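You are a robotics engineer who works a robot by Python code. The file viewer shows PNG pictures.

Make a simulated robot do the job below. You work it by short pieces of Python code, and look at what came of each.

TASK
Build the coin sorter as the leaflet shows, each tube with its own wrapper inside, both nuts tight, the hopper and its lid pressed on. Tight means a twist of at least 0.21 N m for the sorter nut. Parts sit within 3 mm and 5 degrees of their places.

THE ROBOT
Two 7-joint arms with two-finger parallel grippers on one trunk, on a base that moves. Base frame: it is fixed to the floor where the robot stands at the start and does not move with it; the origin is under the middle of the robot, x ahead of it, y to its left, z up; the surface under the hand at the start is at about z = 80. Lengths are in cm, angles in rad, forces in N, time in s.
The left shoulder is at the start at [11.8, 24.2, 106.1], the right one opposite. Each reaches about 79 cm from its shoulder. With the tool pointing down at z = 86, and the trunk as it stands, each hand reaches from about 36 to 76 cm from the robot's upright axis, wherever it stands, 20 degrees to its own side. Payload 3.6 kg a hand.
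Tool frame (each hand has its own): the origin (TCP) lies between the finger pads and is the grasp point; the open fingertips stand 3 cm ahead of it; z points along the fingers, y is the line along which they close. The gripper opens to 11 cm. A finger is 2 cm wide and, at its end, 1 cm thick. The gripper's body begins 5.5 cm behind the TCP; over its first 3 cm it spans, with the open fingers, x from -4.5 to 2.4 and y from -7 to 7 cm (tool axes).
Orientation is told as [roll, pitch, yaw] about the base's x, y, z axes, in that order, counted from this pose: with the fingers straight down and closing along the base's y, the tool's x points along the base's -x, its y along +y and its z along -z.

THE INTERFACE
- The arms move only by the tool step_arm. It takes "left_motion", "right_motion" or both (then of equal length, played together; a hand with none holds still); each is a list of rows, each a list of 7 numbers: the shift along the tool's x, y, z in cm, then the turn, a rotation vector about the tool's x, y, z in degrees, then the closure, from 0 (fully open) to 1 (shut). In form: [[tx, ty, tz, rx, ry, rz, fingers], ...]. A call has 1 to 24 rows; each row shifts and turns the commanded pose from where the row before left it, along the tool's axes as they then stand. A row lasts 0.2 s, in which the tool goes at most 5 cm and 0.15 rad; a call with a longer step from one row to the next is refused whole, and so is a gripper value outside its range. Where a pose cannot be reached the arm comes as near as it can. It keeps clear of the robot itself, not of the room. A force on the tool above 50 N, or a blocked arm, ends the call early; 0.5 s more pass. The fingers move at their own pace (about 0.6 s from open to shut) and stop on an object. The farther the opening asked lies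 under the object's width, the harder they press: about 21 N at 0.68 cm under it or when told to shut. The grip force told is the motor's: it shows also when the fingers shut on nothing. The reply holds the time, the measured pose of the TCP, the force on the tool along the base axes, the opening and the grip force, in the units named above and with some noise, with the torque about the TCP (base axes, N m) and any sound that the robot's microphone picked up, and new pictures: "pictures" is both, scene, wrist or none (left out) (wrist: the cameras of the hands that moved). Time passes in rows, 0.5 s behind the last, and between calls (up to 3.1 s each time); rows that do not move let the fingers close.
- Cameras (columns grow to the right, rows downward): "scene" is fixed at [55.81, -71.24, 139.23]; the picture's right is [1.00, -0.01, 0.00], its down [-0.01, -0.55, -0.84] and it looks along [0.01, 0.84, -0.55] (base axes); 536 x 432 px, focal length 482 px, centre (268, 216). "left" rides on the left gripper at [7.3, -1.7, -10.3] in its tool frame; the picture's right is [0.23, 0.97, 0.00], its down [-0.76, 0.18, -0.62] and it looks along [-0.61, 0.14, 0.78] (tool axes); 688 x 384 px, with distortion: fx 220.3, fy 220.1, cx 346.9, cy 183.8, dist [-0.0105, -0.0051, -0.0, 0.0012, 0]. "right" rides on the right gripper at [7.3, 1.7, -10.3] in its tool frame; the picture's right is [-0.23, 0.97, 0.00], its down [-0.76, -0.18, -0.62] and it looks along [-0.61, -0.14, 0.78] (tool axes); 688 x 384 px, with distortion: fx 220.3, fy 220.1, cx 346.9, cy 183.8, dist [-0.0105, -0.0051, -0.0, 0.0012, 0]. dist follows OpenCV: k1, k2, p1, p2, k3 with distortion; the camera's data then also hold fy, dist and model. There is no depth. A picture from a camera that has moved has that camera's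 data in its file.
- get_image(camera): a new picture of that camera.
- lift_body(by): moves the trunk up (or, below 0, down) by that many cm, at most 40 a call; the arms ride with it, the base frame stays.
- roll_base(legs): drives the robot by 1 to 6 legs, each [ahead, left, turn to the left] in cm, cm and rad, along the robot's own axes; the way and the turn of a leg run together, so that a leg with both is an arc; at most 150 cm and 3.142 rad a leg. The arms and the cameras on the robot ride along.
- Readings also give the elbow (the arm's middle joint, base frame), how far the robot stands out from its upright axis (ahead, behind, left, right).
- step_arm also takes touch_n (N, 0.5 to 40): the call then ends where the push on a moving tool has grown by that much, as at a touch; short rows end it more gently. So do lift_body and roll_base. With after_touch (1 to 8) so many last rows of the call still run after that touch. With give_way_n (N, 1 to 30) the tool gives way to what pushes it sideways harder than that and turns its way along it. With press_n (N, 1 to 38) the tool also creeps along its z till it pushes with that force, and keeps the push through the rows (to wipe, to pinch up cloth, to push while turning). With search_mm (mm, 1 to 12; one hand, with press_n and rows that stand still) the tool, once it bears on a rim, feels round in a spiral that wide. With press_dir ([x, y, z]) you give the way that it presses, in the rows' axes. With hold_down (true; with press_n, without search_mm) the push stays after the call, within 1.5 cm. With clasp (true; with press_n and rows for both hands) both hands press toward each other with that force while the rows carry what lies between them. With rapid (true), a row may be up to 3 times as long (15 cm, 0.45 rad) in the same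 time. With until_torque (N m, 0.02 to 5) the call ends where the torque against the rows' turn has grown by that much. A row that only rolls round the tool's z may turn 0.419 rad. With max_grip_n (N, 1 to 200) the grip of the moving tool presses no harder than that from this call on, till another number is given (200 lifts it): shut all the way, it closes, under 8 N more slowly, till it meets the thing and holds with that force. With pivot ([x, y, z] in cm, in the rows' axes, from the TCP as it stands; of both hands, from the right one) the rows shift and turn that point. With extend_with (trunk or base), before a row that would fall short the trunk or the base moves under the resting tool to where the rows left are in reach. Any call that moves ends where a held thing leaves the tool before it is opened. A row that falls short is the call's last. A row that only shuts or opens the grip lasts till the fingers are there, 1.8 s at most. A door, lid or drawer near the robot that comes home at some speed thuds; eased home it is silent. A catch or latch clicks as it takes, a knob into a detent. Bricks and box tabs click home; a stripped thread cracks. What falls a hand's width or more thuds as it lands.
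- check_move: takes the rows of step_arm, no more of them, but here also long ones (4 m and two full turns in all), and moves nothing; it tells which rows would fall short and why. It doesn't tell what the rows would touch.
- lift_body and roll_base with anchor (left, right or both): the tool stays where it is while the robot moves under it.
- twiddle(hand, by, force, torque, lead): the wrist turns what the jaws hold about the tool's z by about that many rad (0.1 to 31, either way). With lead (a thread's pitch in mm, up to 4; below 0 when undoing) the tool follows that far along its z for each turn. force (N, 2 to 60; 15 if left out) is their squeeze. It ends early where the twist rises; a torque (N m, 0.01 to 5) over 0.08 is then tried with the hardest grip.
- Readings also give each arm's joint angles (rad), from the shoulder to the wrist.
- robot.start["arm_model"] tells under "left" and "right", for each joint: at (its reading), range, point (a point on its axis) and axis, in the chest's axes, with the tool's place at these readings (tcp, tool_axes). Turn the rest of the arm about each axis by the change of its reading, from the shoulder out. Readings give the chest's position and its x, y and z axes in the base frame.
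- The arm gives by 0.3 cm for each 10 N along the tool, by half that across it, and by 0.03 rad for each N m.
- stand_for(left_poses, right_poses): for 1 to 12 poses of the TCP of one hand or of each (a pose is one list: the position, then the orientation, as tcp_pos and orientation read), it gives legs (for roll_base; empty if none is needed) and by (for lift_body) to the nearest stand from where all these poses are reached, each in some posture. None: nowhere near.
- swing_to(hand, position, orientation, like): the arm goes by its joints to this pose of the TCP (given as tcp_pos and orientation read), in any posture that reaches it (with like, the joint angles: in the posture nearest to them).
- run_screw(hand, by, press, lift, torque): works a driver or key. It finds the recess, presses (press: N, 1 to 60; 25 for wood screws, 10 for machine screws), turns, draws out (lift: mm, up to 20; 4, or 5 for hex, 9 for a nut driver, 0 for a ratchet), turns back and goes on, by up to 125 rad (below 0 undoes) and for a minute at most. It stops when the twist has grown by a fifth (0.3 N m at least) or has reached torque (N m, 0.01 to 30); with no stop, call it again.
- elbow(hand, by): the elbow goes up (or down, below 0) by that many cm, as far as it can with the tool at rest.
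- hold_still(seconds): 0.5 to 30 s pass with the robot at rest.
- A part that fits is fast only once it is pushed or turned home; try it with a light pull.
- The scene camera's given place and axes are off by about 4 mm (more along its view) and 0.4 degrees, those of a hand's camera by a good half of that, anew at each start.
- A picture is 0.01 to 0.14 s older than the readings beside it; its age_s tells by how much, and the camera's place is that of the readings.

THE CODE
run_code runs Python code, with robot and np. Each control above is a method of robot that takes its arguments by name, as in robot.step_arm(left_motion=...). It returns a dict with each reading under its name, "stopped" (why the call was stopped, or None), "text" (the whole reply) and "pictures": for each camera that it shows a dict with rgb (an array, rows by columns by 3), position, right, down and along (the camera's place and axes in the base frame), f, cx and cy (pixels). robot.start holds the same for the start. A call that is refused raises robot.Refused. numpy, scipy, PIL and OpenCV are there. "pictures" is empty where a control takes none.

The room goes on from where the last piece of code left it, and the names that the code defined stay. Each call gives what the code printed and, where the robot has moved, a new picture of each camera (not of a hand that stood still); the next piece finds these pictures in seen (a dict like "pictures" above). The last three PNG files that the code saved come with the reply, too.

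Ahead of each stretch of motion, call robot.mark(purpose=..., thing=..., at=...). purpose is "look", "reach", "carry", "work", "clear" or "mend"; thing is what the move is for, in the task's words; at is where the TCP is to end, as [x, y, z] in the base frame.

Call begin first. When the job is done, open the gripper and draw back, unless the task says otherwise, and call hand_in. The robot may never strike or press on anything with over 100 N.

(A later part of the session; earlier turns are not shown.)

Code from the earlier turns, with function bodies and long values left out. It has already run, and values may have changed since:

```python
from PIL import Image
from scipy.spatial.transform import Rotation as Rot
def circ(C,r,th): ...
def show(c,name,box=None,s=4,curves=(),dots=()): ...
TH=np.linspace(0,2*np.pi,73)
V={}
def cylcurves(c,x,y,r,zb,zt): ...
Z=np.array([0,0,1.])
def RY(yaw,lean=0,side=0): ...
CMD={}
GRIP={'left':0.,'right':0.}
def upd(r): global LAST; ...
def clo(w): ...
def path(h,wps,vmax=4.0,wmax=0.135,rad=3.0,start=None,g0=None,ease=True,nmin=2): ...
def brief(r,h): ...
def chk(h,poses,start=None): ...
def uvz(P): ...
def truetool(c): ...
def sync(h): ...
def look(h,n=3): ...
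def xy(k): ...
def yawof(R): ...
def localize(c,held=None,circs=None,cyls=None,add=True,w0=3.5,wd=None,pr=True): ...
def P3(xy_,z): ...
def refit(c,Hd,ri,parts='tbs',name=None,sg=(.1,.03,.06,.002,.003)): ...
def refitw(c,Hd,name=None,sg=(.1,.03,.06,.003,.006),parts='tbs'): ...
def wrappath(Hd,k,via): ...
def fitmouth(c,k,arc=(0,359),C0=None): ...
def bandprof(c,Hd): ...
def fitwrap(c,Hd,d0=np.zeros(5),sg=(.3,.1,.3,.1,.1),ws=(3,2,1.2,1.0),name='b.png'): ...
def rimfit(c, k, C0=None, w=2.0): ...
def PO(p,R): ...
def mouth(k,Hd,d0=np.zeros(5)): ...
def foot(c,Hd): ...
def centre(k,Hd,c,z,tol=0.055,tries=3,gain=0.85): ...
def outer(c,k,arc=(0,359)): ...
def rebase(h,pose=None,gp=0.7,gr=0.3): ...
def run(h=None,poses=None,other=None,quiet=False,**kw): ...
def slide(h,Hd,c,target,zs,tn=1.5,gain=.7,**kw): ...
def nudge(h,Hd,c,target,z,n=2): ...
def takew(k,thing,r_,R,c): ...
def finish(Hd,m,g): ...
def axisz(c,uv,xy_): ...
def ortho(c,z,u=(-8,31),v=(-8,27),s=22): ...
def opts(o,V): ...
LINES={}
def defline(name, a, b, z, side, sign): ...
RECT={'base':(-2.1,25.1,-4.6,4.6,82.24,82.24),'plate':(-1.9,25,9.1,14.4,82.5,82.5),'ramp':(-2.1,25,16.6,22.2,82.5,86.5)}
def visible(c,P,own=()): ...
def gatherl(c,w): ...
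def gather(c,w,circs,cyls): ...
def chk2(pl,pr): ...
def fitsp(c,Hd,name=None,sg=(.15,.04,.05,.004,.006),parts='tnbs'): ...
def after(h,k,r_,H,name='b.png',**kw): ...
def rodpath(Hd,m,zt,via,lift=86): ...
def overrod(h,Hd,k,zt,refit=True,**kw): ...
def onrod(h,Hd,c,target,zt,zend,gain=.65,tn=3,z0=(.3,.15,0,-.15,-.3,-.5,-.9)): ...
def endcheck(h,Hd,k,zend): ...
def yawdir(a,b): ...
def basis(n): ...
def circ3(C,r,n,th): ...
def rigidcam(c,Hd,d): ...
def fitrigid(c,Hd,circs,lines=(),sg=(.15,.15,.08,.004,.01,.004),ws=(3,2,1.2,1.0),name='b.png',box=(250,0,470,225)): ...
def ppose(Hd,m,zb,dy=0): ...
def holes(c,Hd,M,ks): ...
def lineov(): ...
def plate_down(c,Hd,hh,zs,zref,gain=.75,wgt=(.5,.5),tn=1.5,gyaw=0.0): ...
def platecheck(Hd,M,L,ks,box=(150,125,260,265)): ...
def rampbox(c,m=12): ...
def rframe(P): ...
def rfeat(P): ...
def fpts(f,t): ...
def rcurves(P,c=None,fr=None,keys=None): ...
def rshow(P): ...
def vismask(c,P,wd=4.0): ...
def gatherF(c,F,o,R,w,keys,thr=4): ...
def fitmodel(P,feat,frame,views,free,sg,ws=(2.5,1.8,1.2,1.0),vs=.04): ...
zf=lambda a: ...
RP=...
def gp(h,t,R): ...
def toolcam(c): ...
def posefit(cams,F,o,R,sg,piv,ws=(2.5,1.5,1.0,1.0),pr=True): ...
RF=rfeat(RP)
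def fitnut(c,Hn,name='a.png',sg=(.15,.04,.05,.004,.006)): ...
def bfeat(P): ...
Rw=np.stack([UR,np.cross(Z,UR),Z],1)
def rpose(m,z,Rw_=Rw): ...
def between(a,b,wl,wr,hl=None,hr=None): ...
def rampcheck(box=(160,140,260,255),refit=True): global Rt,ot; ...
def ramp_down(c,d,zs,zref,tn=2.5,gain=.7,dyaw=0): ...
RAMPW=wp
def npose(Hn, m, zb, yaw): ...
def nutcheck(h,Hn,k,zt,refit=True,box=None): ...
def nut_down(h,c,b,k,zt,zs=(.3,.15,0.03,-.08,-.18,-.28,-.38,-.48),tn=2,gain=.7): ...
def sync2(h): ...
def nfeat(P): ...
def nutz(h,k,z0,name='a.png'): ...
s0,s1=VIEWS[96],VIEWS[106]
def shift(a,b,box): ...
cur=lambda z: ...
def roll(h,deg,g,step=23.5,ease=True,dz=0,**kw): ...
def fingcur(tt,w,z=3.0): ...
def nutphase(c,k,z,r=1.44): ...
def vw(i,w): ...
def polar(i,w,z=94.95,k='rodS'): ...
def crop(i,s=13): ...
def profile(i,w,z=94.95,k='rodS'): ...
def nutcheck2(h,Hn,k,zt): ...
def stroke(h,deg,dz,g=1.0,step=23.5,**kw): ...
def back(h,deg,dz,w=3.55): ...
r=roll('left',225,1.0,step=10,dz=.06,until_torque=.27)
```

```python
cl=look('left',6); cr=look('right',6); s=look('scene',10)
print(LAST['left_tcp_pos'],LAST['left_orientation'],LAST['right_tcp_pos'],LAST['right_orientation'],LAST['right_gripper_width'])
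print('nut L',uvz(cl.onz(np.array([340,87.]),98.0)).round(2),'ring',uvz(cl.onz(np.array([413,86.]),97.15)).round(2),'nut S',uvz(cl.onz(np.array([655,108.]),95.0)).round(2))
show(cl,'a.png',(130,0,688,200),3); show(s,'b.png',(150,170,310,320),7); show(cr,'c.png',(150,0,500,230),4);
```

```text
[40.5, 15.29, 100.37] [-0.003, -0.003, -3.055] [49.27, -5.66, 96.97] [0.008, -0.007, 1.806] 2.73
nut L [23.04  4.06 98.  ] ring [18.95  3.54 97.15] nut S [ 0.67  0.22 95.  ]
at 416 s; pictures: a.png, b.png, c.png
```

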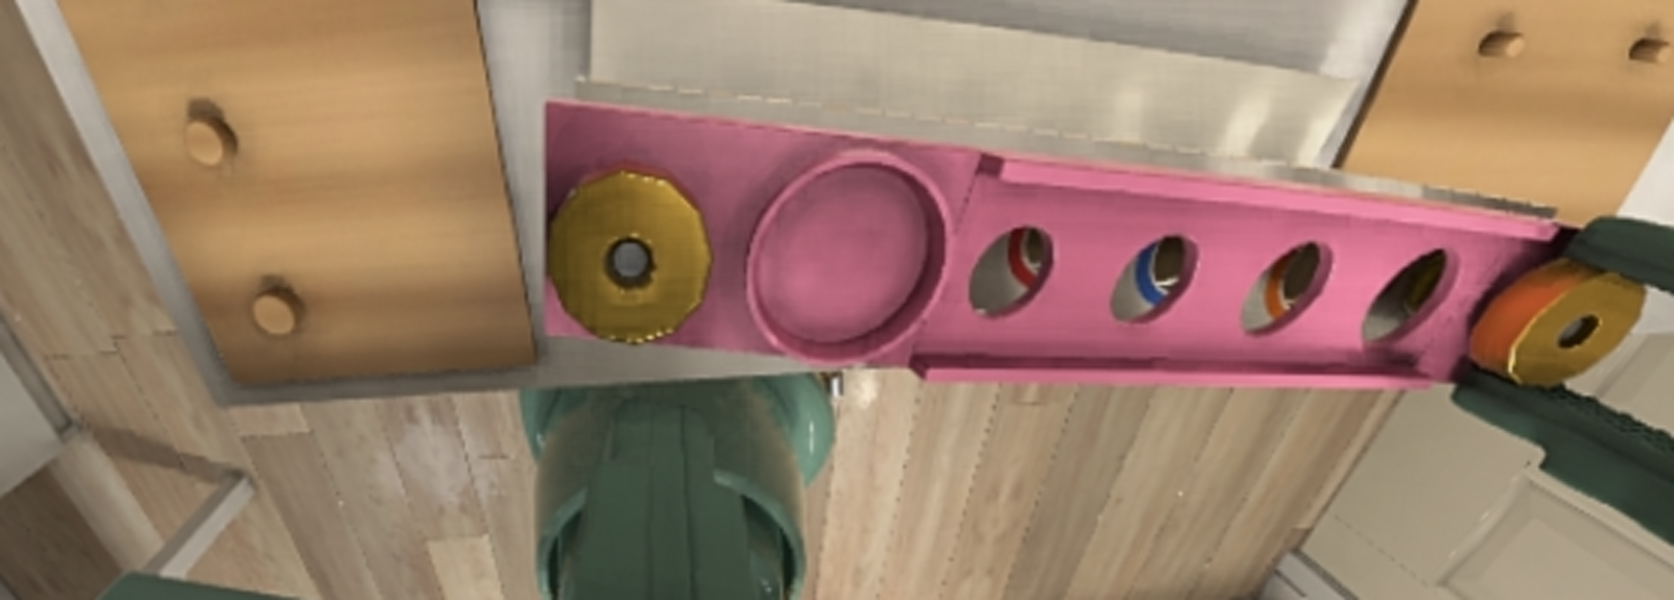

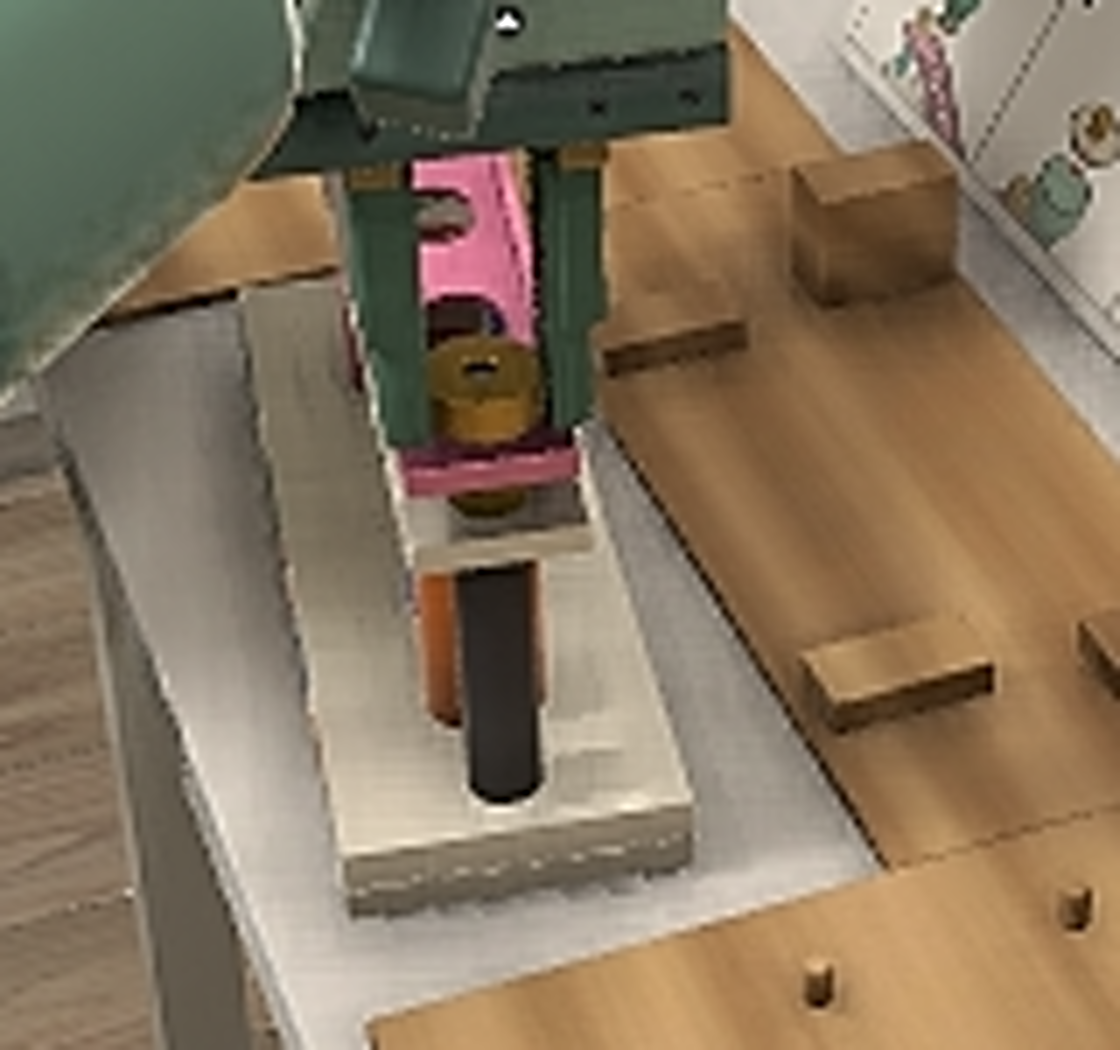

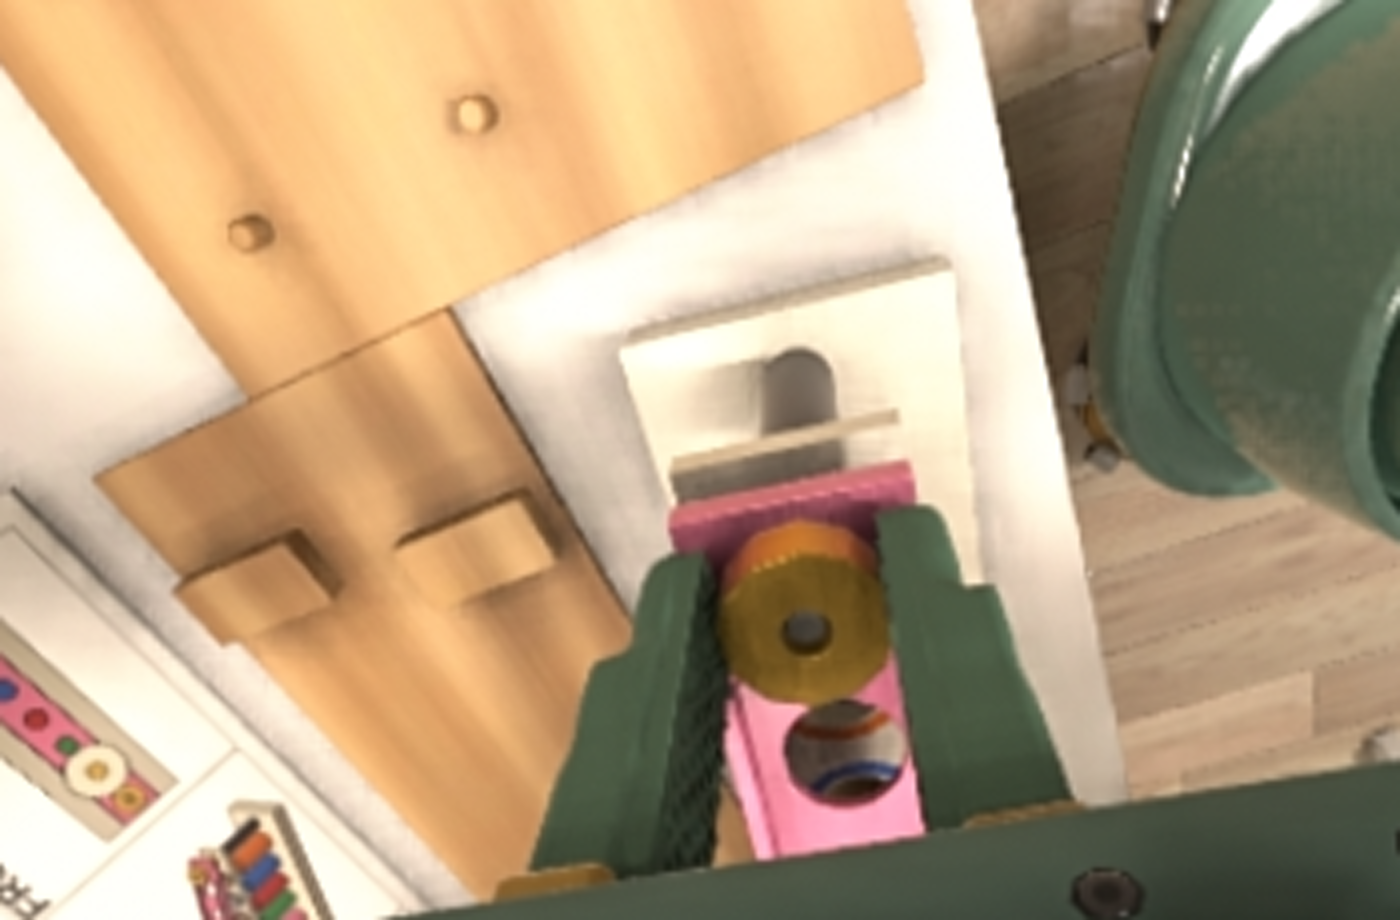

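```python
for k in ('b_far','b_near','b_end0','b_end1'): BASEL=globals().get('BASEL',{}); BASEL[k]=LINES.pop(k)
RECT['base']=(-2.8,25.6,-4.9,9.0,82.24,82.24); RECT['plate']=(-2.3,25.1,-2.6,6.6,91.3,91.3); RECT['ramp']=(-2,24.8,-2.4,6.5,93.4,97.1)
tl=localize(cl); tr=localize(cr); print(tl[0],tr[0])
for bx in ((262,255,300,275),(262,185,290,215),(205,312,300,380),(300,100,420,200)): print(bx,shift(s0,s,bx))
a0=np.radians(-10.0); o_=RAMPW[0]+[-.1,.1,0]; R_=Rot.from_euler('z',a0).as_matrix()@Rw
clm=vw(cl.id,0); crm=vw(cr.id,2.73)
KA=['h0','h1','h2','h3','ri','ro','hi_n','hi_f','end1','rail_on','rail_of','rail_in','rail_if']
o_,R_=posefit([(clm,['h1','h2','h3','ro','end1','hi_f'])],RF,o_,R_,(.5,.5,.05,.003,.003,.03),[11,0,1.5],ws=(6,4,2.5))
o_,R_=posefit([(clm,KA),(crm,['end0','h0','lo_n','lo_f']),(s,['end0'])],RF,o_,R_,(.3,.3,.2,.03,.01,.02),[11,0,1.5],ws=(2.5,1.5,1,1))
print(o_,np.degrees(Rot.from_matrix(R_).as_euler('ZYX')),o_+R_@[23,0,3])
show(cl,'a.png',(280,20,688,150),4,rcurves(RP,cl,(o_,R_),keys=KA))
def basec(o,R):
    C=[o+R@[a,b,0] for a,b in ((-2,4.5),(25,4.5),(25,-4.5),(-2,-4.5),(-2,4.5))]
    return [np.array([P3(q[:2],z) for q in C]) for z in (82.24,79.9)]
show(s,'b.png',(170,195,270,310),9,basec(o_,R_)+rcurves(RP,s,(o_,R_),keys=['end0','h0','h1','lo_n','lo_f']));
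```

```text
loc L 141 d [ 0.19 -0.03  0.02] sd [0.039 0.079 0.08 ] {'lm_near': (38, 0.28)}
loc R 142 d [-0.02  0.08  0.06] sd [0.043 0.034 0.068] {'mm_far': (17, 0.2), 'rm_far': (30, 0.07), 'b02': (24, 0.3), 'b03': (13, 0.08)}
[ 40.463  15.114 100.403] [49.259 -5.707 96.932]
(262, 255, 300, 275) [ 0.05 -0.02]
(262, 185, 290, 215) [0.05 0.18]
(205, 312, 300, 380) [-0.01  0.  ]
(300, 100, 420, 200) [-0. -0.]
d [ 0.195 -0.107 -0.045] [ 0.01 -0.02 -0.56] sd [0.005 0.008 0.01 ] [0.16 0.09 0.06] [('h1', 40, 0.14), ('h2', 40, 0.16), ('h3', 40, 0.11), ('ro', 24, 1.82), ('end1', 30, 0.11), ('hi_f', 30, 0.19)]
d [ 0.004 -0.01   0.003] [0.23 0.1  0.05] sd [0.004 0.004 0.007] [0.22 0.06 0.04] [('h0', 39, 0.13), ('h1', 39, 0.18), ('h2', 38, 0.2), ('h3', 39, 0.14), ('ri', 40, 0.1), ('ro', 35, 0.24), ('hi_n', 25, 0.4), ('hi_f', 30, 0.27), ('end1', 30, 0.16), ('rail_on', 30, 0.26), ('rail_of', 21, 0.25), ('rail_in', 30, 0.23), ('rail_if', 30, 0.17), ('end0', 29, 0.18), ('h0', 13, 0.73), ('end0', 4, 0.7)]
[49.253 -5.603 93.42 ] [102.862   0.081   0.242] [44.144 16.827 96.388]
at 416 s; pictures: a.png, b.png
```

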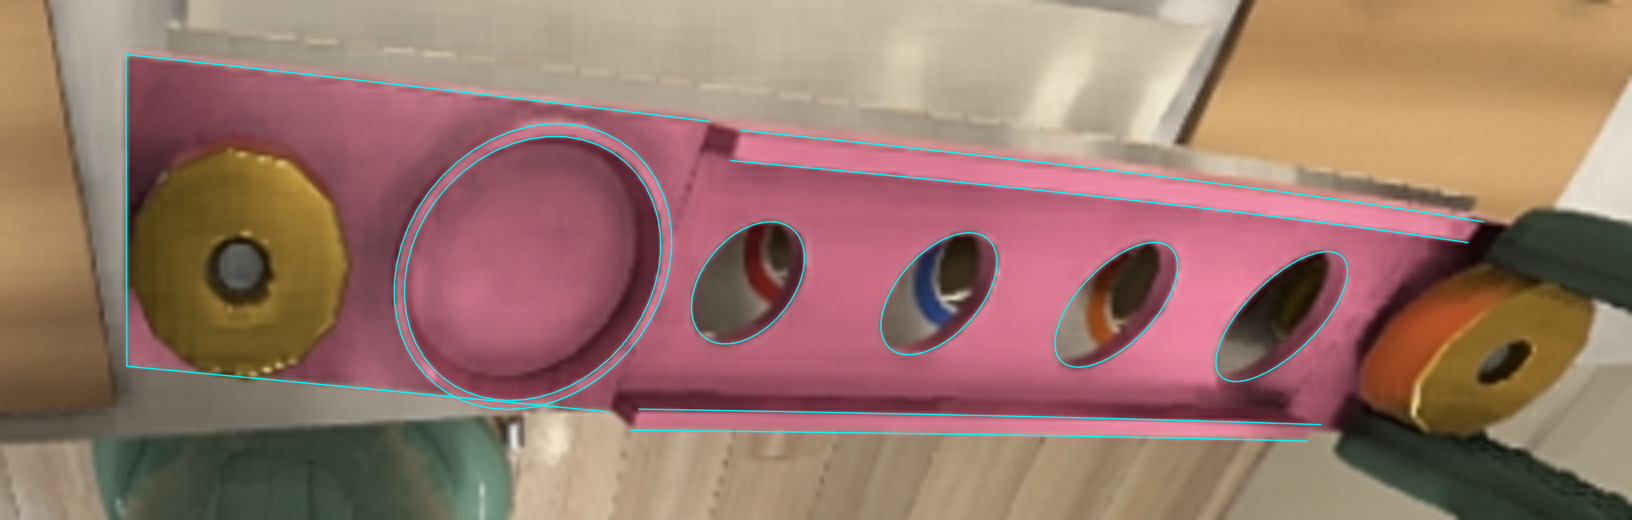

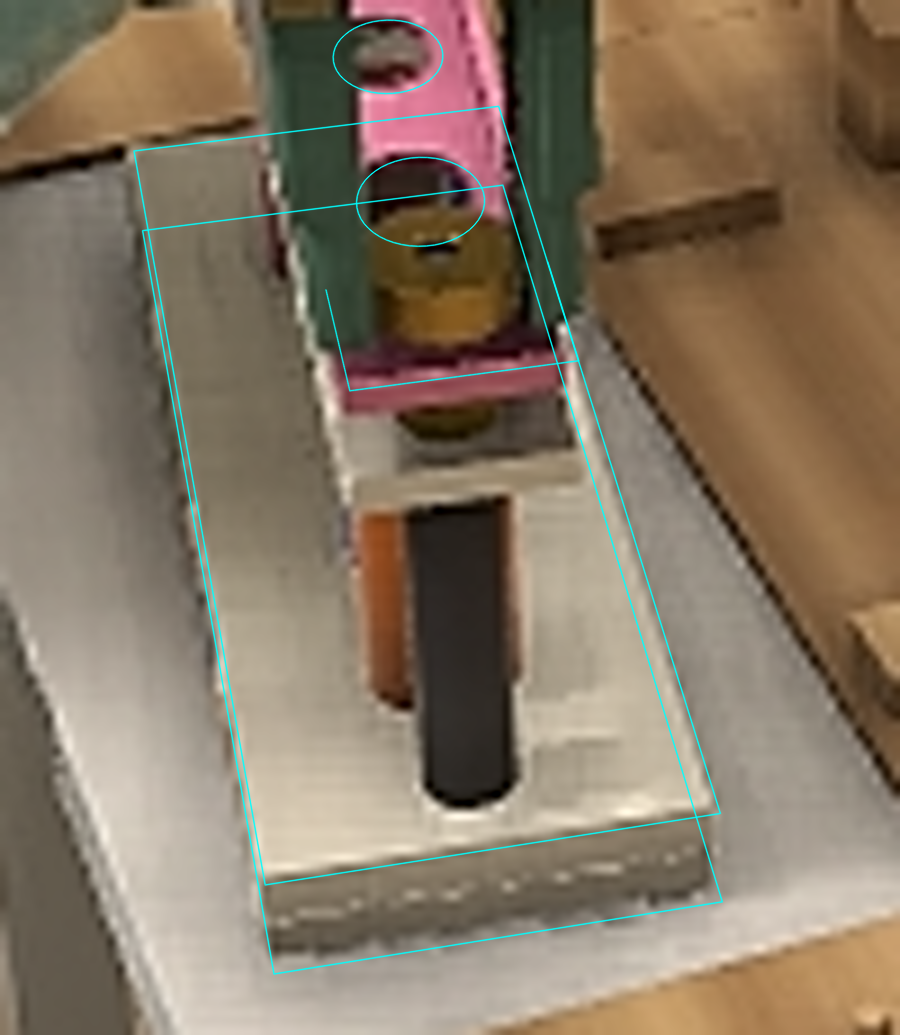

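```python
RAMPW=(o_,R_); YR2=np.degrees(np.arctan2(R_[1,0],R_[0,0]))-180; U2=np.array([*R_[:2,0]/np.linalg.norm(R_[:2,0]),0]); W2=np.cross(U2,Z)
F=nfeat(None); oL,_=posefit([(clm,['top','hole'])],F,P3((o_+R_@[23,0,3])[:2],98.02),np.eye(3),(.2,.2,.1,.001,.001,.001),[0,0,0],ws=(3,2,1.2,1))
oS,_=posefit([(clm,['top','hole']),(crm,['top','hole'])],F,P3(o_[:2],94.97),np.eye(3),(.2,.2,.1,.001,.001,.001),[0,0,0],ws=(2.5,2,1.2,1)); print(oL,oS,YR2)
V['rL.x'],V['rL.y']=oL[:2]; V['rS.x'],V['rS.y']=oS[:2]
def rep(tag,ow,Rw2):
    print(tag,'p0-rS',(ow-P3(xy('rS'),93.43)).round(2),'p1-rL',(ow+Rw2@[23,0,3]-P3(xy('rL'),96.42)).round(2))
pr_,Rr_=CMD['right']; print(pr_,tr[0]); qr=pr_+np.array([-.05,.11,0])
p,R=CMD['left']; R=RY(yawof(R)); g=clo(4.0); hov=P3(xy('rL'),101.7); Rs=RY(YR2-180+33)
ps=path('left',[(p+[0.3,0.1,1.4],RY(yawof(R)-8),clo(2.5)),(hov+[0,0,.3],Rs,g),(hov,Rs,g)],rad=1,vmax=2)
print(len(ps)); chk('left',ps+[(P3(xy('rL'),99.8),Rs,g),(P3(xy('rL'),99.8),RY(YR2-180-37),g)])
robot.mark(purpose='mend',thing='nut on the long rod',at=P3(xy('rL'),99.8).tolist())
r=run('left',ps,other=('right',[(pr_+(qr-pr_)*f,Rr_,1.0) for f in (.3,.6,1.)]))
cl,o3=nutz('left','rL',98.02)
```

```text
d [-0.046 -0.018  0.029] [-0.  0.  0.] sd [0.016 0.008 0.056] [0.06 0.06 0.06] [('top', 35, 0.39), ('hole', 35, 0.26)]
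d [0.036 0.15  0.085] [0. 0. 0.] sd [0.008 0.009 0.008] [0.06 0.06 0.06] [('top', 39, 0.43), ('hole', 40, 0.2), ('top', 12, 0.41), ('hole', 18, 0.29)]
[44.098 16.809 98.049] [49.288 -5.453 95.055] -77.13828102236495
[49.343 -5.892 96.89 ] [49.259 -5.707 96.932]
9
every row is in reach
left t 418.8 pos [ 44.07  16.76 101.56] err [-0.03 -0.05 -0.14] rot err [-0.02  0.02  0.15] F [0.9, -0.1, -0.3] M [0.0, 0.01, -0.01] w 4.01 g 0.1  
right t 418.8 pos [49.22 -5.72 96.89] err [-0.07  0.06  0.  ] rot err [0.04 0.42 0.13] F [-4.5, -0.5, 0.7] M [0.13, -0.1, -0.01] w 2.73 g 21.1  
loc L 144 d [-0.03  0.03 -0.04] sd [0.032 0.048 0.057] {'b10': (40, 0.07), 'b11': (40, 0.14), 'b12': (7, 0.07), 'b13': (19, 0.13)}
d [0.012 0.034 0.344] [ 0. -0. -0.] sd [0.017 0.013 0.038] [0.06 0.06 0.06] [('top', 39, 0.34), ('hole', 35, 0.14)]
ramp p0-rS [-0.11 -0.1  -0.05] p1-rL [-0.1   0.05 -0.07]
nut top [44.111 16.843 98.364] scene [44.086 16.807 97.818] tool [ 44.079  16.785 101.615] tool-nut [-0.031 -0.058  3.251]
at 419 s; pictures: scene, left, a.png
```

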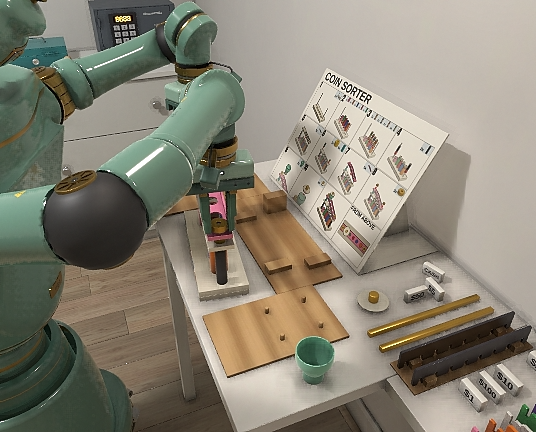

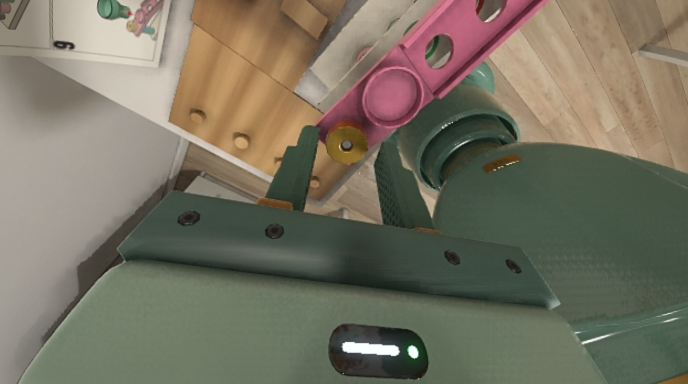

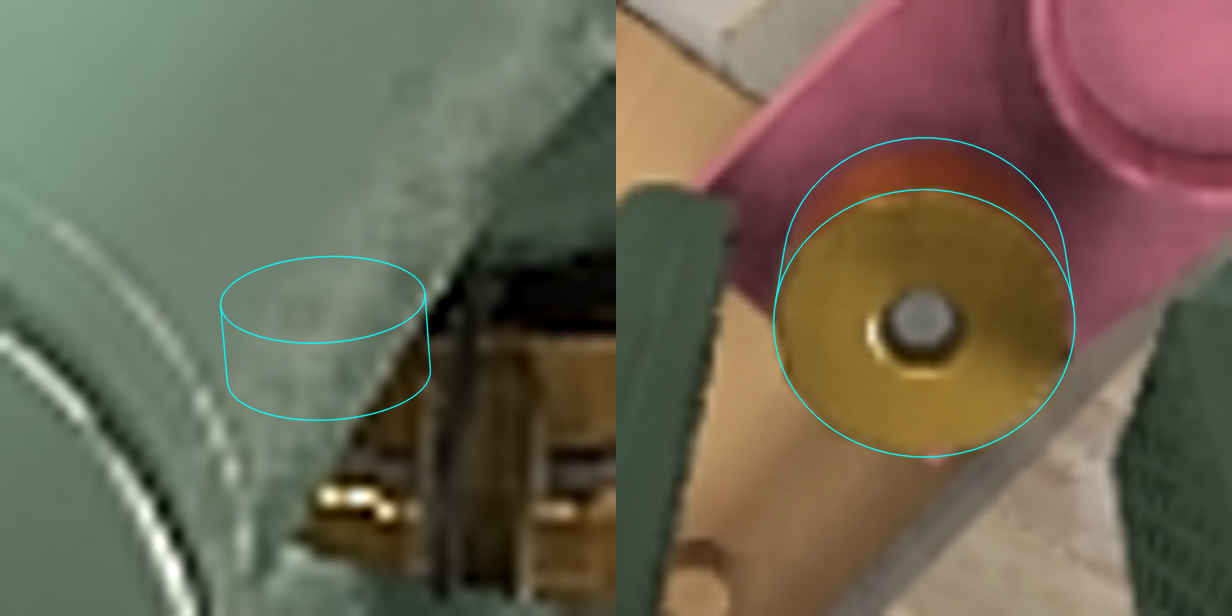

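```python
clm=vw(cl.id,4.0)
oL,_=posefit([(clm,['top','hole'])],F,P3(xy('rL'),98.0),np.eye(3),(.3,.3,.03,.001,.001,.001),[0,0,0],ws=(3,2,1.2,1))
o2,R2=posefit([(clm,['h2','h3','ri','ro','hi_n','hi_f','end1','rail_on','rail_of'])],RF,*RAMPW,(.3,.3,.03,.004,.002,.006),[19,0,3],ws=(3,2,1.2,1))
print(oL,o2,o2+R2@[23,0,3],np.degrees(Rot.from_matrix(R2).as_euler('ZYX')),'tool',truetool(cl)[0],'cmd',CMD['left'][0])
show(cl,'a.png',(290,0,520,190),5,rcurves(RP,cl,(o2,R2),keys=KA)+cylcurves(cl,*oL[:2],1.44,oL[2]-1.2,oL[2]));
ring=(o2+R2@[RP['ra'],0,0])[:2]
def ringgap(yaw,w,C=None):
    C=oL[:2] if C is None else C; P=np.array([[x,q*y,0] for q in (-1,1) for x in np.linspace(-1,1,11) for y in np.linspace(w/2,w/2+1.05,6)])@RY(yaw).T
    return round(float(np.linalg.norm(C+P[:,:2]-ring,axis=1).min()-RP['ro']),2)
print([(a,ringgap(YR2-180+a,3.6),ringgap(YR2-180+a,2.9)) for a in (45,40,35,30,-30,-35,-40,-45)])
```

```text
d [-0.146  0.154  0.012] [0. 0. 0.] sd [0.017 0.013 0.029] [0.06 0.06 0.06] [('top', 33, 0.34), ('hole', 36, 0.19)]
d [0.216 0.105 0.034] [-0.05 -0.03  0.09] sd [0.005 0.006 0.013] [0.19 0.09 0.08] [('h2', 16, 0.2), ('h3', 39, 0.13), ('ri', 38, 0.15), ('ro', 36, 0.08), ('hi_n', 22, 0.34), ('hi_f', 26, 0.25), ('end1', 8, 0.1), ('rail_on', 14, 0.1)]
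[43.952 16.963 98.012] [49.133 -5.406 93.443] [43.988 17.013 96.425] [102.951   0.047   0.192] tool [ 44.079  16.785 101.615] cmd [ 44.098  16.809 101.7  ]
[(45, 0.01, 0.06), (40, 0.26, 0.26), (35, 0.47, 0.47), (30, 0.66, 0.66), (-30, 0.62, 0.62), (-35, 0.42, 0.43), (-40, 0.2, 0.21), (-45, -0.04, 0.01)]
at 419 s; pictures: a.png
```

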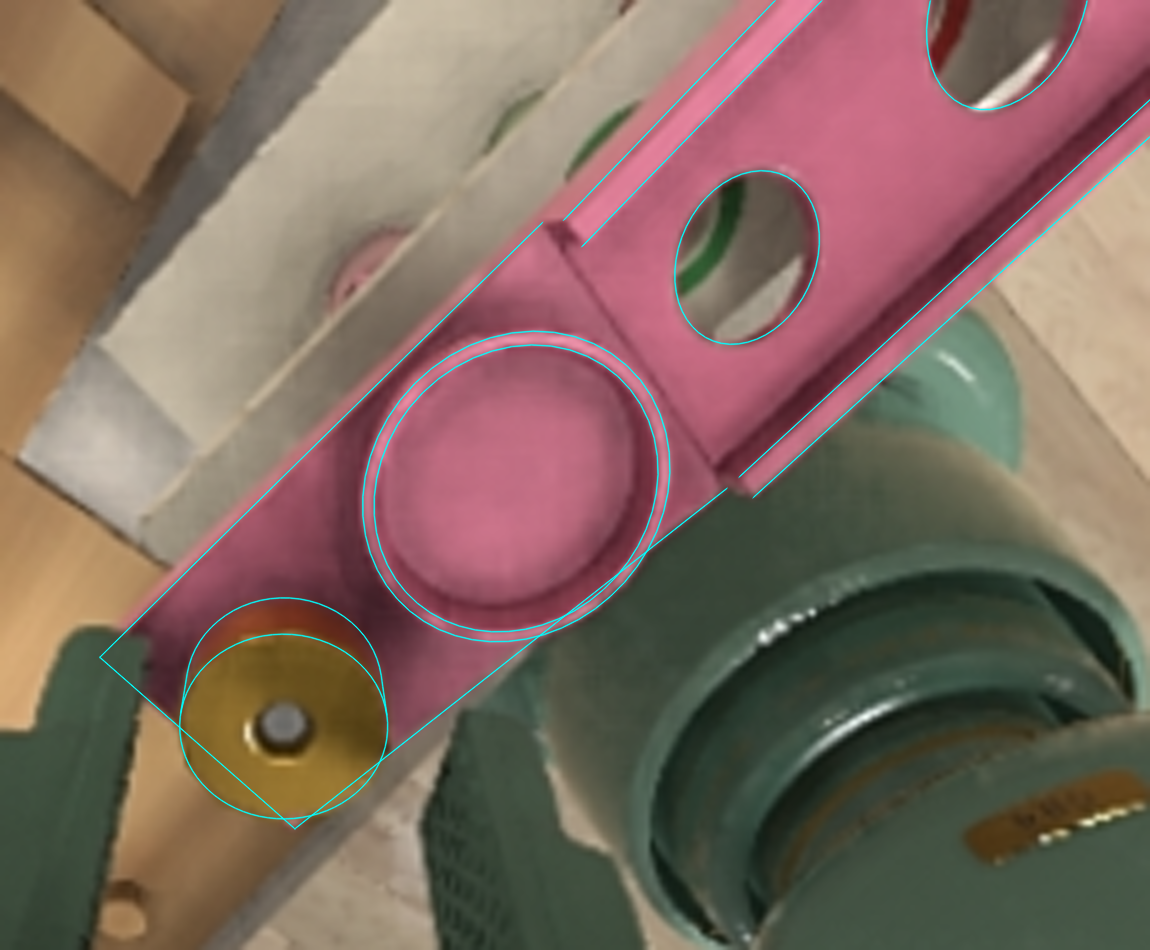

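```python
V['rL.x'],V['rL.y']=oL[0]+.01,oL[1]+.015; V['rS.x'],V['rS.y']=49.25,-5.44; RAMPW=(o2,R2)
rebase('left',truetool(cl),.7,0); p,R=CMD['left']; q=P3(xy('rL'),99.88); g=clo(3.7)
robot.mark(purpose='work',thing='nut on the long rod',at=q.tolist())
r=run('left',[(P3(xy('rL'),101.3),Rs,g),(P3(xy('rL'),100.5),Rs,g),(P3(xy('rL'),100.05),Rs,g),(q,Rs,g)],touch_n=5)
if not r['stopped']:
    cl=look('left',5); localize(cl); clm=vw(cl.id,3.7); oL,_=posefit([(clm,['top','hole'])],F,P3(xy('rL'),98.0),np.eye(3),(.3,.3,.03,.001,.001,.001),[0,0,0],ws=(3,2,1.2,1)); d=oL-truetool(cl)[0]; print('nut-tool',d)
    q=q+np.r_[.7*d[:2],0]
    r=run('left',[(q,Rs,g),(q,Rs,1.0)]); m0=r['left_moment'][2]
    r=roll('left',68,1.0,step=7,dz=.02,until_torque=.27)
    print(r['right_wrist_force'],r['right_moment'])
```

```text
left t 420.2 pos [43.85 16.97 99.8 ] err [-0.11 -0.   -0.08] rot err [-0.05  0.08  0.22] F [0.7, 0.1, -0.6] M [-0.01, 0.0, -0.02] w 3.72 g 0.0  
loc L 146 d [-0.03 -0.08 -0.08] sd [0.031 0.05  0.064] {'b10': (40, 0.24), 'b11': (40, 0.13), 'b13': (16, 0.08)}
d [-0.016 -0.028  0.017] [0. 0. 0.] sd [0.018 0.013 0.028] [0.06 0.06 0.06] [('top', 34, 0.37), ('hole', 38, 0.16)]
nut-tool [-0.014  0.006 -1.795]
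left t 421.0 pos [44.03 17.07 99.96] err [0.08 0.08 0.08] rot err [-0.09  0.27  0.07] F [-1.5, 0.5, -0.1] M [-0.02, 0.05, -0.04] w 2.86 g 21.5  
left t 424.4 pos [43.94 17.06 99.89] err [-0.01  0.08  0.03] rot err [0.06 0.09 0.27] F [-2.1, -0.4, 1.1] M [-0.02, 0.03, 0.27] w 2.73 g 21.1  
j7 -1.7 -> -2.738
[-1.0, -0.6, -0.3] [0.07, 0.0, 0.0]
at 424 s; pictures: scene, left
```

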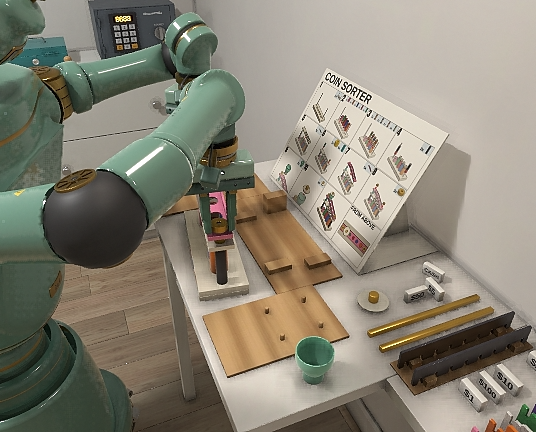

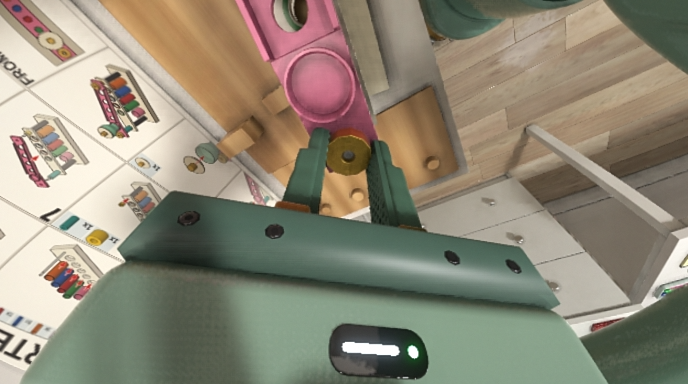

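```python
ms=[]
for i in range(2):
    r=robot.hold_still(seconds=.5); upd(r); ms.append((r['left_moment'],r['left_mean force'],r['right_moment'],r['right_mean force']))
print(ms)
cl=look('left',6); tl=localize(cl); clm=vw(cl.id,2.73)
o2,R2=posefit([(clm,['h2','h3','ri','ro','hi_n','hi_f','end1','rail_on','rail_of'])],RF,*RAMPW,(.3,.3,.03,.004,.002,.006),[19,0,3],ws=(3,2,1.2,1)); print(o2+R2@[23,0,3],np.degrees(Rot.from_matrix(R2).as_euler('ZYX')),tl[0])
ring=(o2+R2@[RP['ra'],0,0])[:2]; print('gap',ringgap(yawof(tl[1]),2.73,tl[0][:2]))
Image.fromarray(np.hstack([show(cl,None,(280,60,400,190),7,fingcur(tl,2.73)+[circ(P3(ring,z),RP['ro'],TH) for z in (96.42,97.15)]),show(cl,None,(280,60,400,190),7)])).save('a.png')
```

```text
[([-0.08, 0.05, 0.16], [-2.46, 0.08, 1.05], [0.08, -0.05, -0.02], [-1.18, -0.61, -0.24]), ([0.12, 0.05, 0.17], [-2.04, 0.21, 1.04], [0.09, -0.01, 0.0], [-1.36, -0.02, -0.41])]
loc L 147 d [ 0.04 -0.05  0.02] sd [0.058 0.063 0.074] {'mm_far': (23, 0.11), 'b12': (23, 0.12)}
d [ 0.11   0.01  -0.027] [ 0.1  -0.   -0.35] sd [0.005 0.006 0.019] [0.21 0.11 0.12] [('h3', 19, 0.3), ('ri', 40, 0.14), ('ro', 40, 0.12), ('hi_n', 23, 0.43), ('hi_f', 18, 0.4)]
[43.977 17.124 96.398] [102.601   0.047   0.288] [43.934 17.064 99.83 ]
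gap 0.43
at 425 s; pictures: scene, a.png
```

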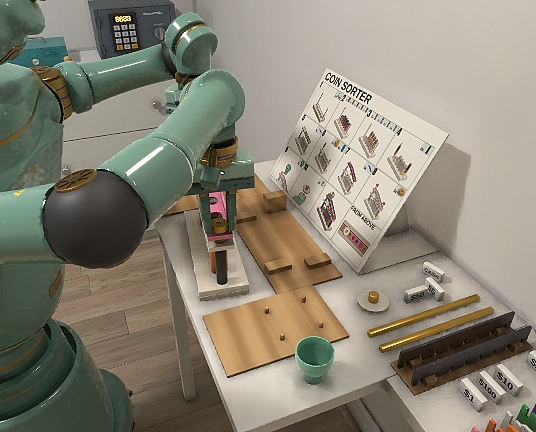

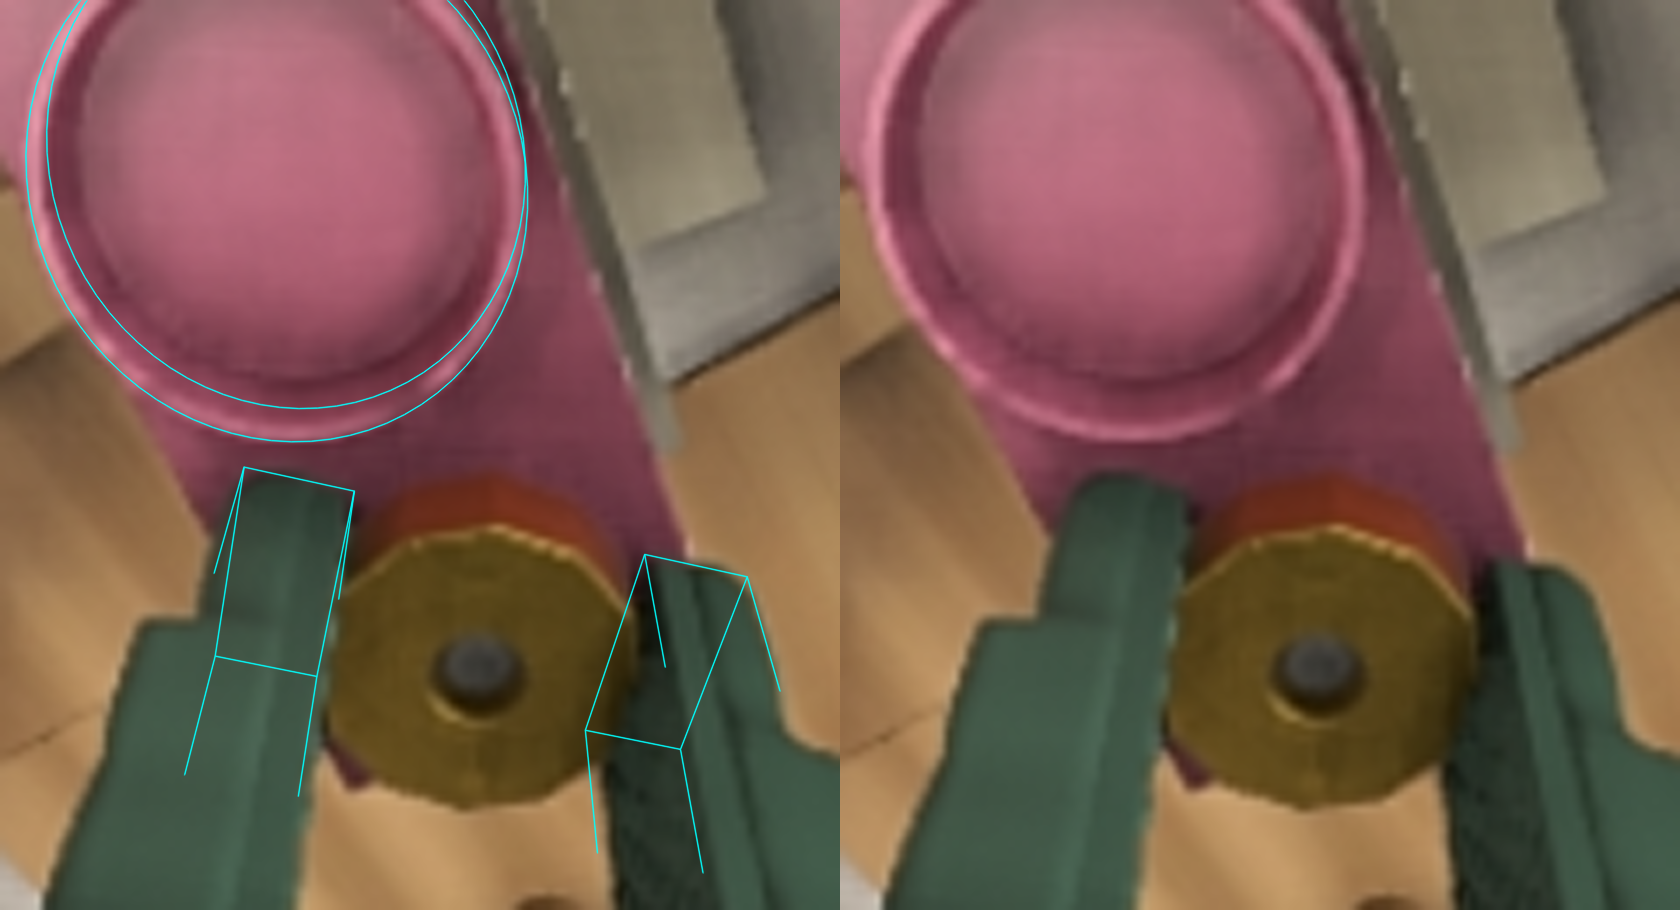

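```python
r=roll('left',4.5,1.0,step=1.5,ease=False,until_torque=.15)
print(r['right_wrist_force'],r['right_moment'],[l for l in r['text'].split('\n') if 'sound' in l.lower() or 'heard' in l.lower()])
```

```text
left t 426.2 pos [43.95 17.11 99.84] err [0.   0.13 0.  ] rot err [ 0.2   0.26 -0.  ] F [-2.3, -1.2, 2.1] M [-0.04, 0.01, -0.21] w 2.72 g 21.2 STOP stopped in row 3 (left hand): the torque grew by the amount asked; the commanded pose is now the measured one
j7 -2.742 -> -2.756
[-0.5, 0.9, -0.2] [0.07, -0.07, 0.01] []
at 426 s; pictures: scene
```

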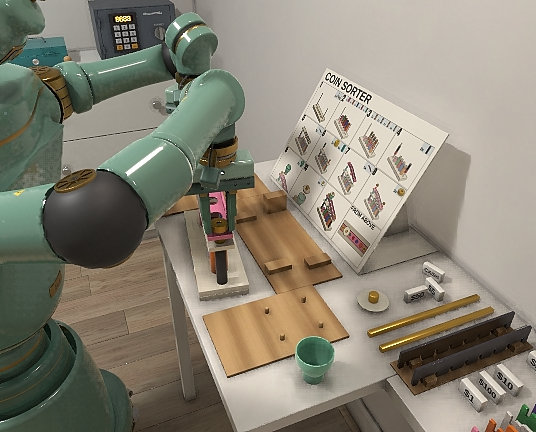

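```python
r=roll('left',3.5,1.0,step=1.2,ease=False)
print(r['right_wrist_force'],r['right_moment'],[l for l in r['text'].split('\n') if 'sound' in l.lower() or 'heard' in l.lower()])
cr=look('right',6); tr=localize(cr); crm=vw(cr.id,2.73)
o5,R5=posefit([(crm,['h0','end0','lo_n','lo_f','rail_on','rail_of'])],RF,o2,R2,(.2,.2,.03,.004,.002,.004),[1,0,0],ws=(3,2,1.2,1))
oS,_=posefit([(crm,['top','hole'])],F,P3(xy('rS'),94.97),np.eye(3),(.2,.2,.03,.001,.001,.001),[0,0,0],ws=(2.5,2,1.2,1)); print(o5,oS,tr[0],yawof(tr[1]),LAST['right_gripper_width'],CMD['right'][0])
im=nutphase(crm,'rS',94.97)
```

```text
left t 427.0 pos [43.93 17.1  99.83] err [-0.02  0.12 -0.  ] rot err [0.06 0.26 0.95] F [-2.2, -0.1, 0.8] M [-0.02, 0.0, 0.35] w 2.72 g 20.6  
j7 -2.756 -> -2.791
[-1.0, -0.8, 0.6] [0.01, 0.01, -0.01] []
loc R 148 d [-0.02  0.03  0.03] sd [0.043 0.034 0.067] {'mm_far': (17, 0.13), 'rm_far': (30, 0.08), 'b02': (27, 0.26), 'b03': (13, 0.07)}
d [ 0.053 -0.093 -0.029] [ 0.01  0.06 -0.02] sd [0.016 0.023 0.028] [0.23 0.11 0.21] [('h0', 35, 0.65), ('end0', 30, 0.2)]
d [-0.083  0.084  0.003] [0. 0. 0.] sd [0.009 0.02  0.028] [0.06 0.06 0.06] [('top', 22, 0.14), ('hole', 40, 0.09)]
[49.059 -5.256 93.388] [49.167 -5.356 94.973] [49.275 -5.666 96.899] 103.45602642722092 2.73 [49.293 -5.782 96.89 ]
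148 corner phase 3.7 amp 0.024 n 118 hand yaw 103.5
at 427 s; pictures: scene
```

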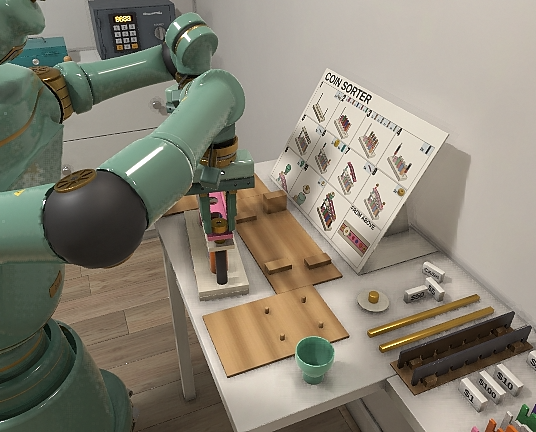

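```python
V['rS.x'],V['rS.y']=oS[0],oS[1]
rebase('right',tr,.7,0); p,R=CMD['right']; g=clo(3.5); q=P3(xy('rS'),97.42)
robot.mark(purpose='mend',thing='nut on the short rod',at=q.tolist())
r=run('right',[(p,R,g),(p+(q-p)*.6,R,g),(q,R,g),(q,R,g)])
cr=look('right',6); tr=localize(cr); crm=vw(cr.id,3.5)
oS,_=posefit([(crm,['top','hole'])],F,P3(xy('rS'),94.97),np.eye(3),(.2,.2,.03,.001,.001,.001),[0,0,0],ws=(2.5,2,1.2,1)); print('nut',oS,'tool',tr[0],'nut-tool',oS-tr[0]); im=nutphase(crm,'rS',94.97)
print(r['left_wrist_force'],r['left_moment'])
```

```text
right t 428.3 pos [49.18 -5.4  97.49] err [ 0.02 -0.05  0.07] rot err [-0.05  0.6   0.12] F [-0.4, -0.1, 0.2] M [-0.03, 0.01, -0.01] w 3.52 g 0.0  
loc R 149 d [-0.02  0.04  0.02] sd [0.043 0.035 0.067] {'mm_far': (16, 0.12), 'rm_far': (29, 0.08), 'b02': (13, 0.3), 'b03': (15, 0.03)}
d [-0.005 -0.026  0.007] [ 0. -0.  0.] sd [0.008 0.019 0.028] [0.06 0.06 0.06] [('top', 34, 0.21), ('hole', 40, 0.08)]
nut [49.162 -5.382 94.977] tool [49.202 -5.357 97.506] nut-tool [-0.039 -0.025 -2.529]
149 corner phase 6.1 amp 0.013 n 169 hand yaw 103.5
[-2.8, -0.9, 0.9] [-0.15, -0.06, 0.11]
at 428 s; pictures: scene, right
```

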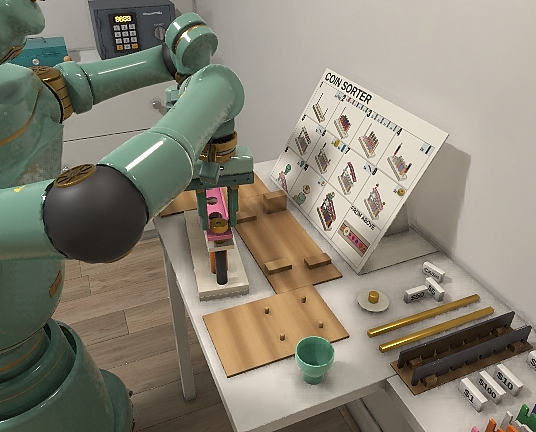

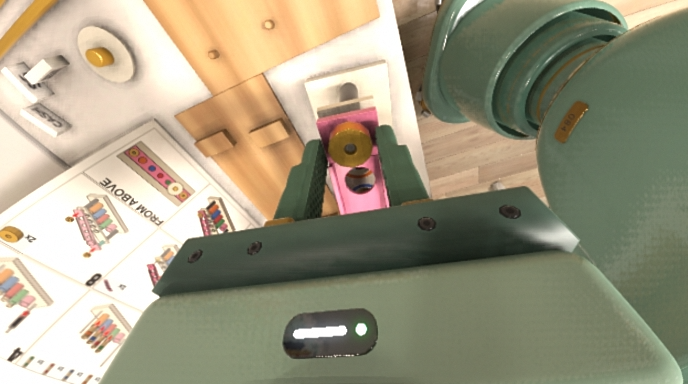

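```python
p,R=CMD['right']; q=p+[-.025,-.02,-.06]
r=run('right',[(q,R,GRIP['right']),(q,R,1.0)],max_grip_n=200)
r=roll('right',20,1.0,step=5,ease=True)
print(r['left_wrist_force'],r['left_moment'])
```

```text
right t 429.0 pos [49.16 -5.39 97.44] err [ 0.01 -0.02  0.08] rot err [-0.04  0.58  0.13] F [0.5, 0.4, 0.5] M [-0.02, -0.09, 0.01] w 2.69 g 20.7  
right t 430.3 pos [49.16 -5.4  97.45] err [ 0.02 -0.02  0.09] rot err [0.14 0.36 0.53] F [2.3, -0.3, 0.9] M [-0.05, -0.05, 0.17] w 2.69 g 21.2  
j7 2.059 -> 2.395
[-4.6, 0.5, 1.9] [0.16, 0.08, 0.15]
at 430 s; pictures: scene, right
```

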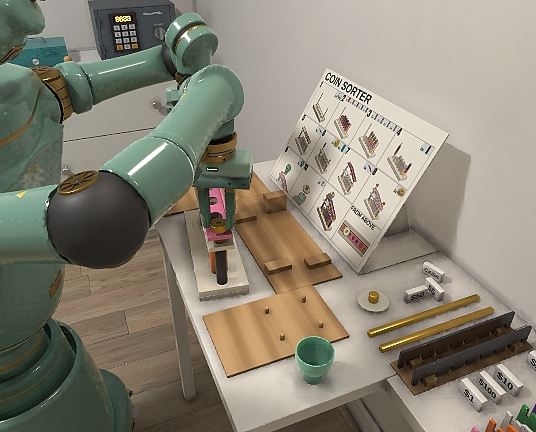

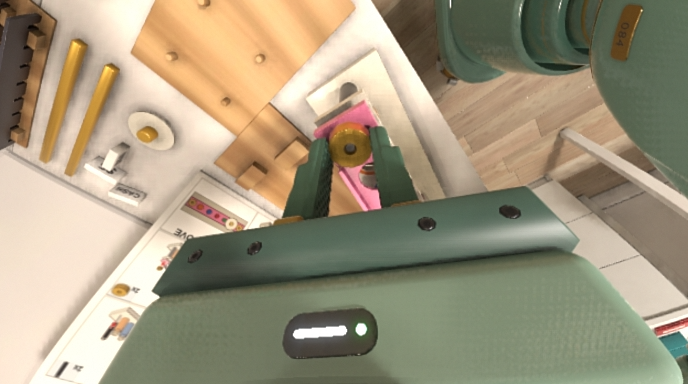

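```python
r=roll('right',5,1.0,step=1.7,ease=False)
print(r['left_wrist_force'],r['left_moment'],[l for l in r['text'].split('\n') if 'sound' in l.lower() or 'heard' in l.lower()])
```

```text
right t 431.2 pos [49.17 -5.35 97.46] err [0.03 0.03 0.1 ] rot err [0.05 0.41 0.55] F [1.9, 0.0, 2.0] M [0.0, -0.1, 0.31] w 2.69 g 21.1  
j7 2.395 -> 2.477
[-2.8, -1.2, 0.2] [-0.2, -0.08, 0.07] []
at 431 s; pictures: scene, right
```

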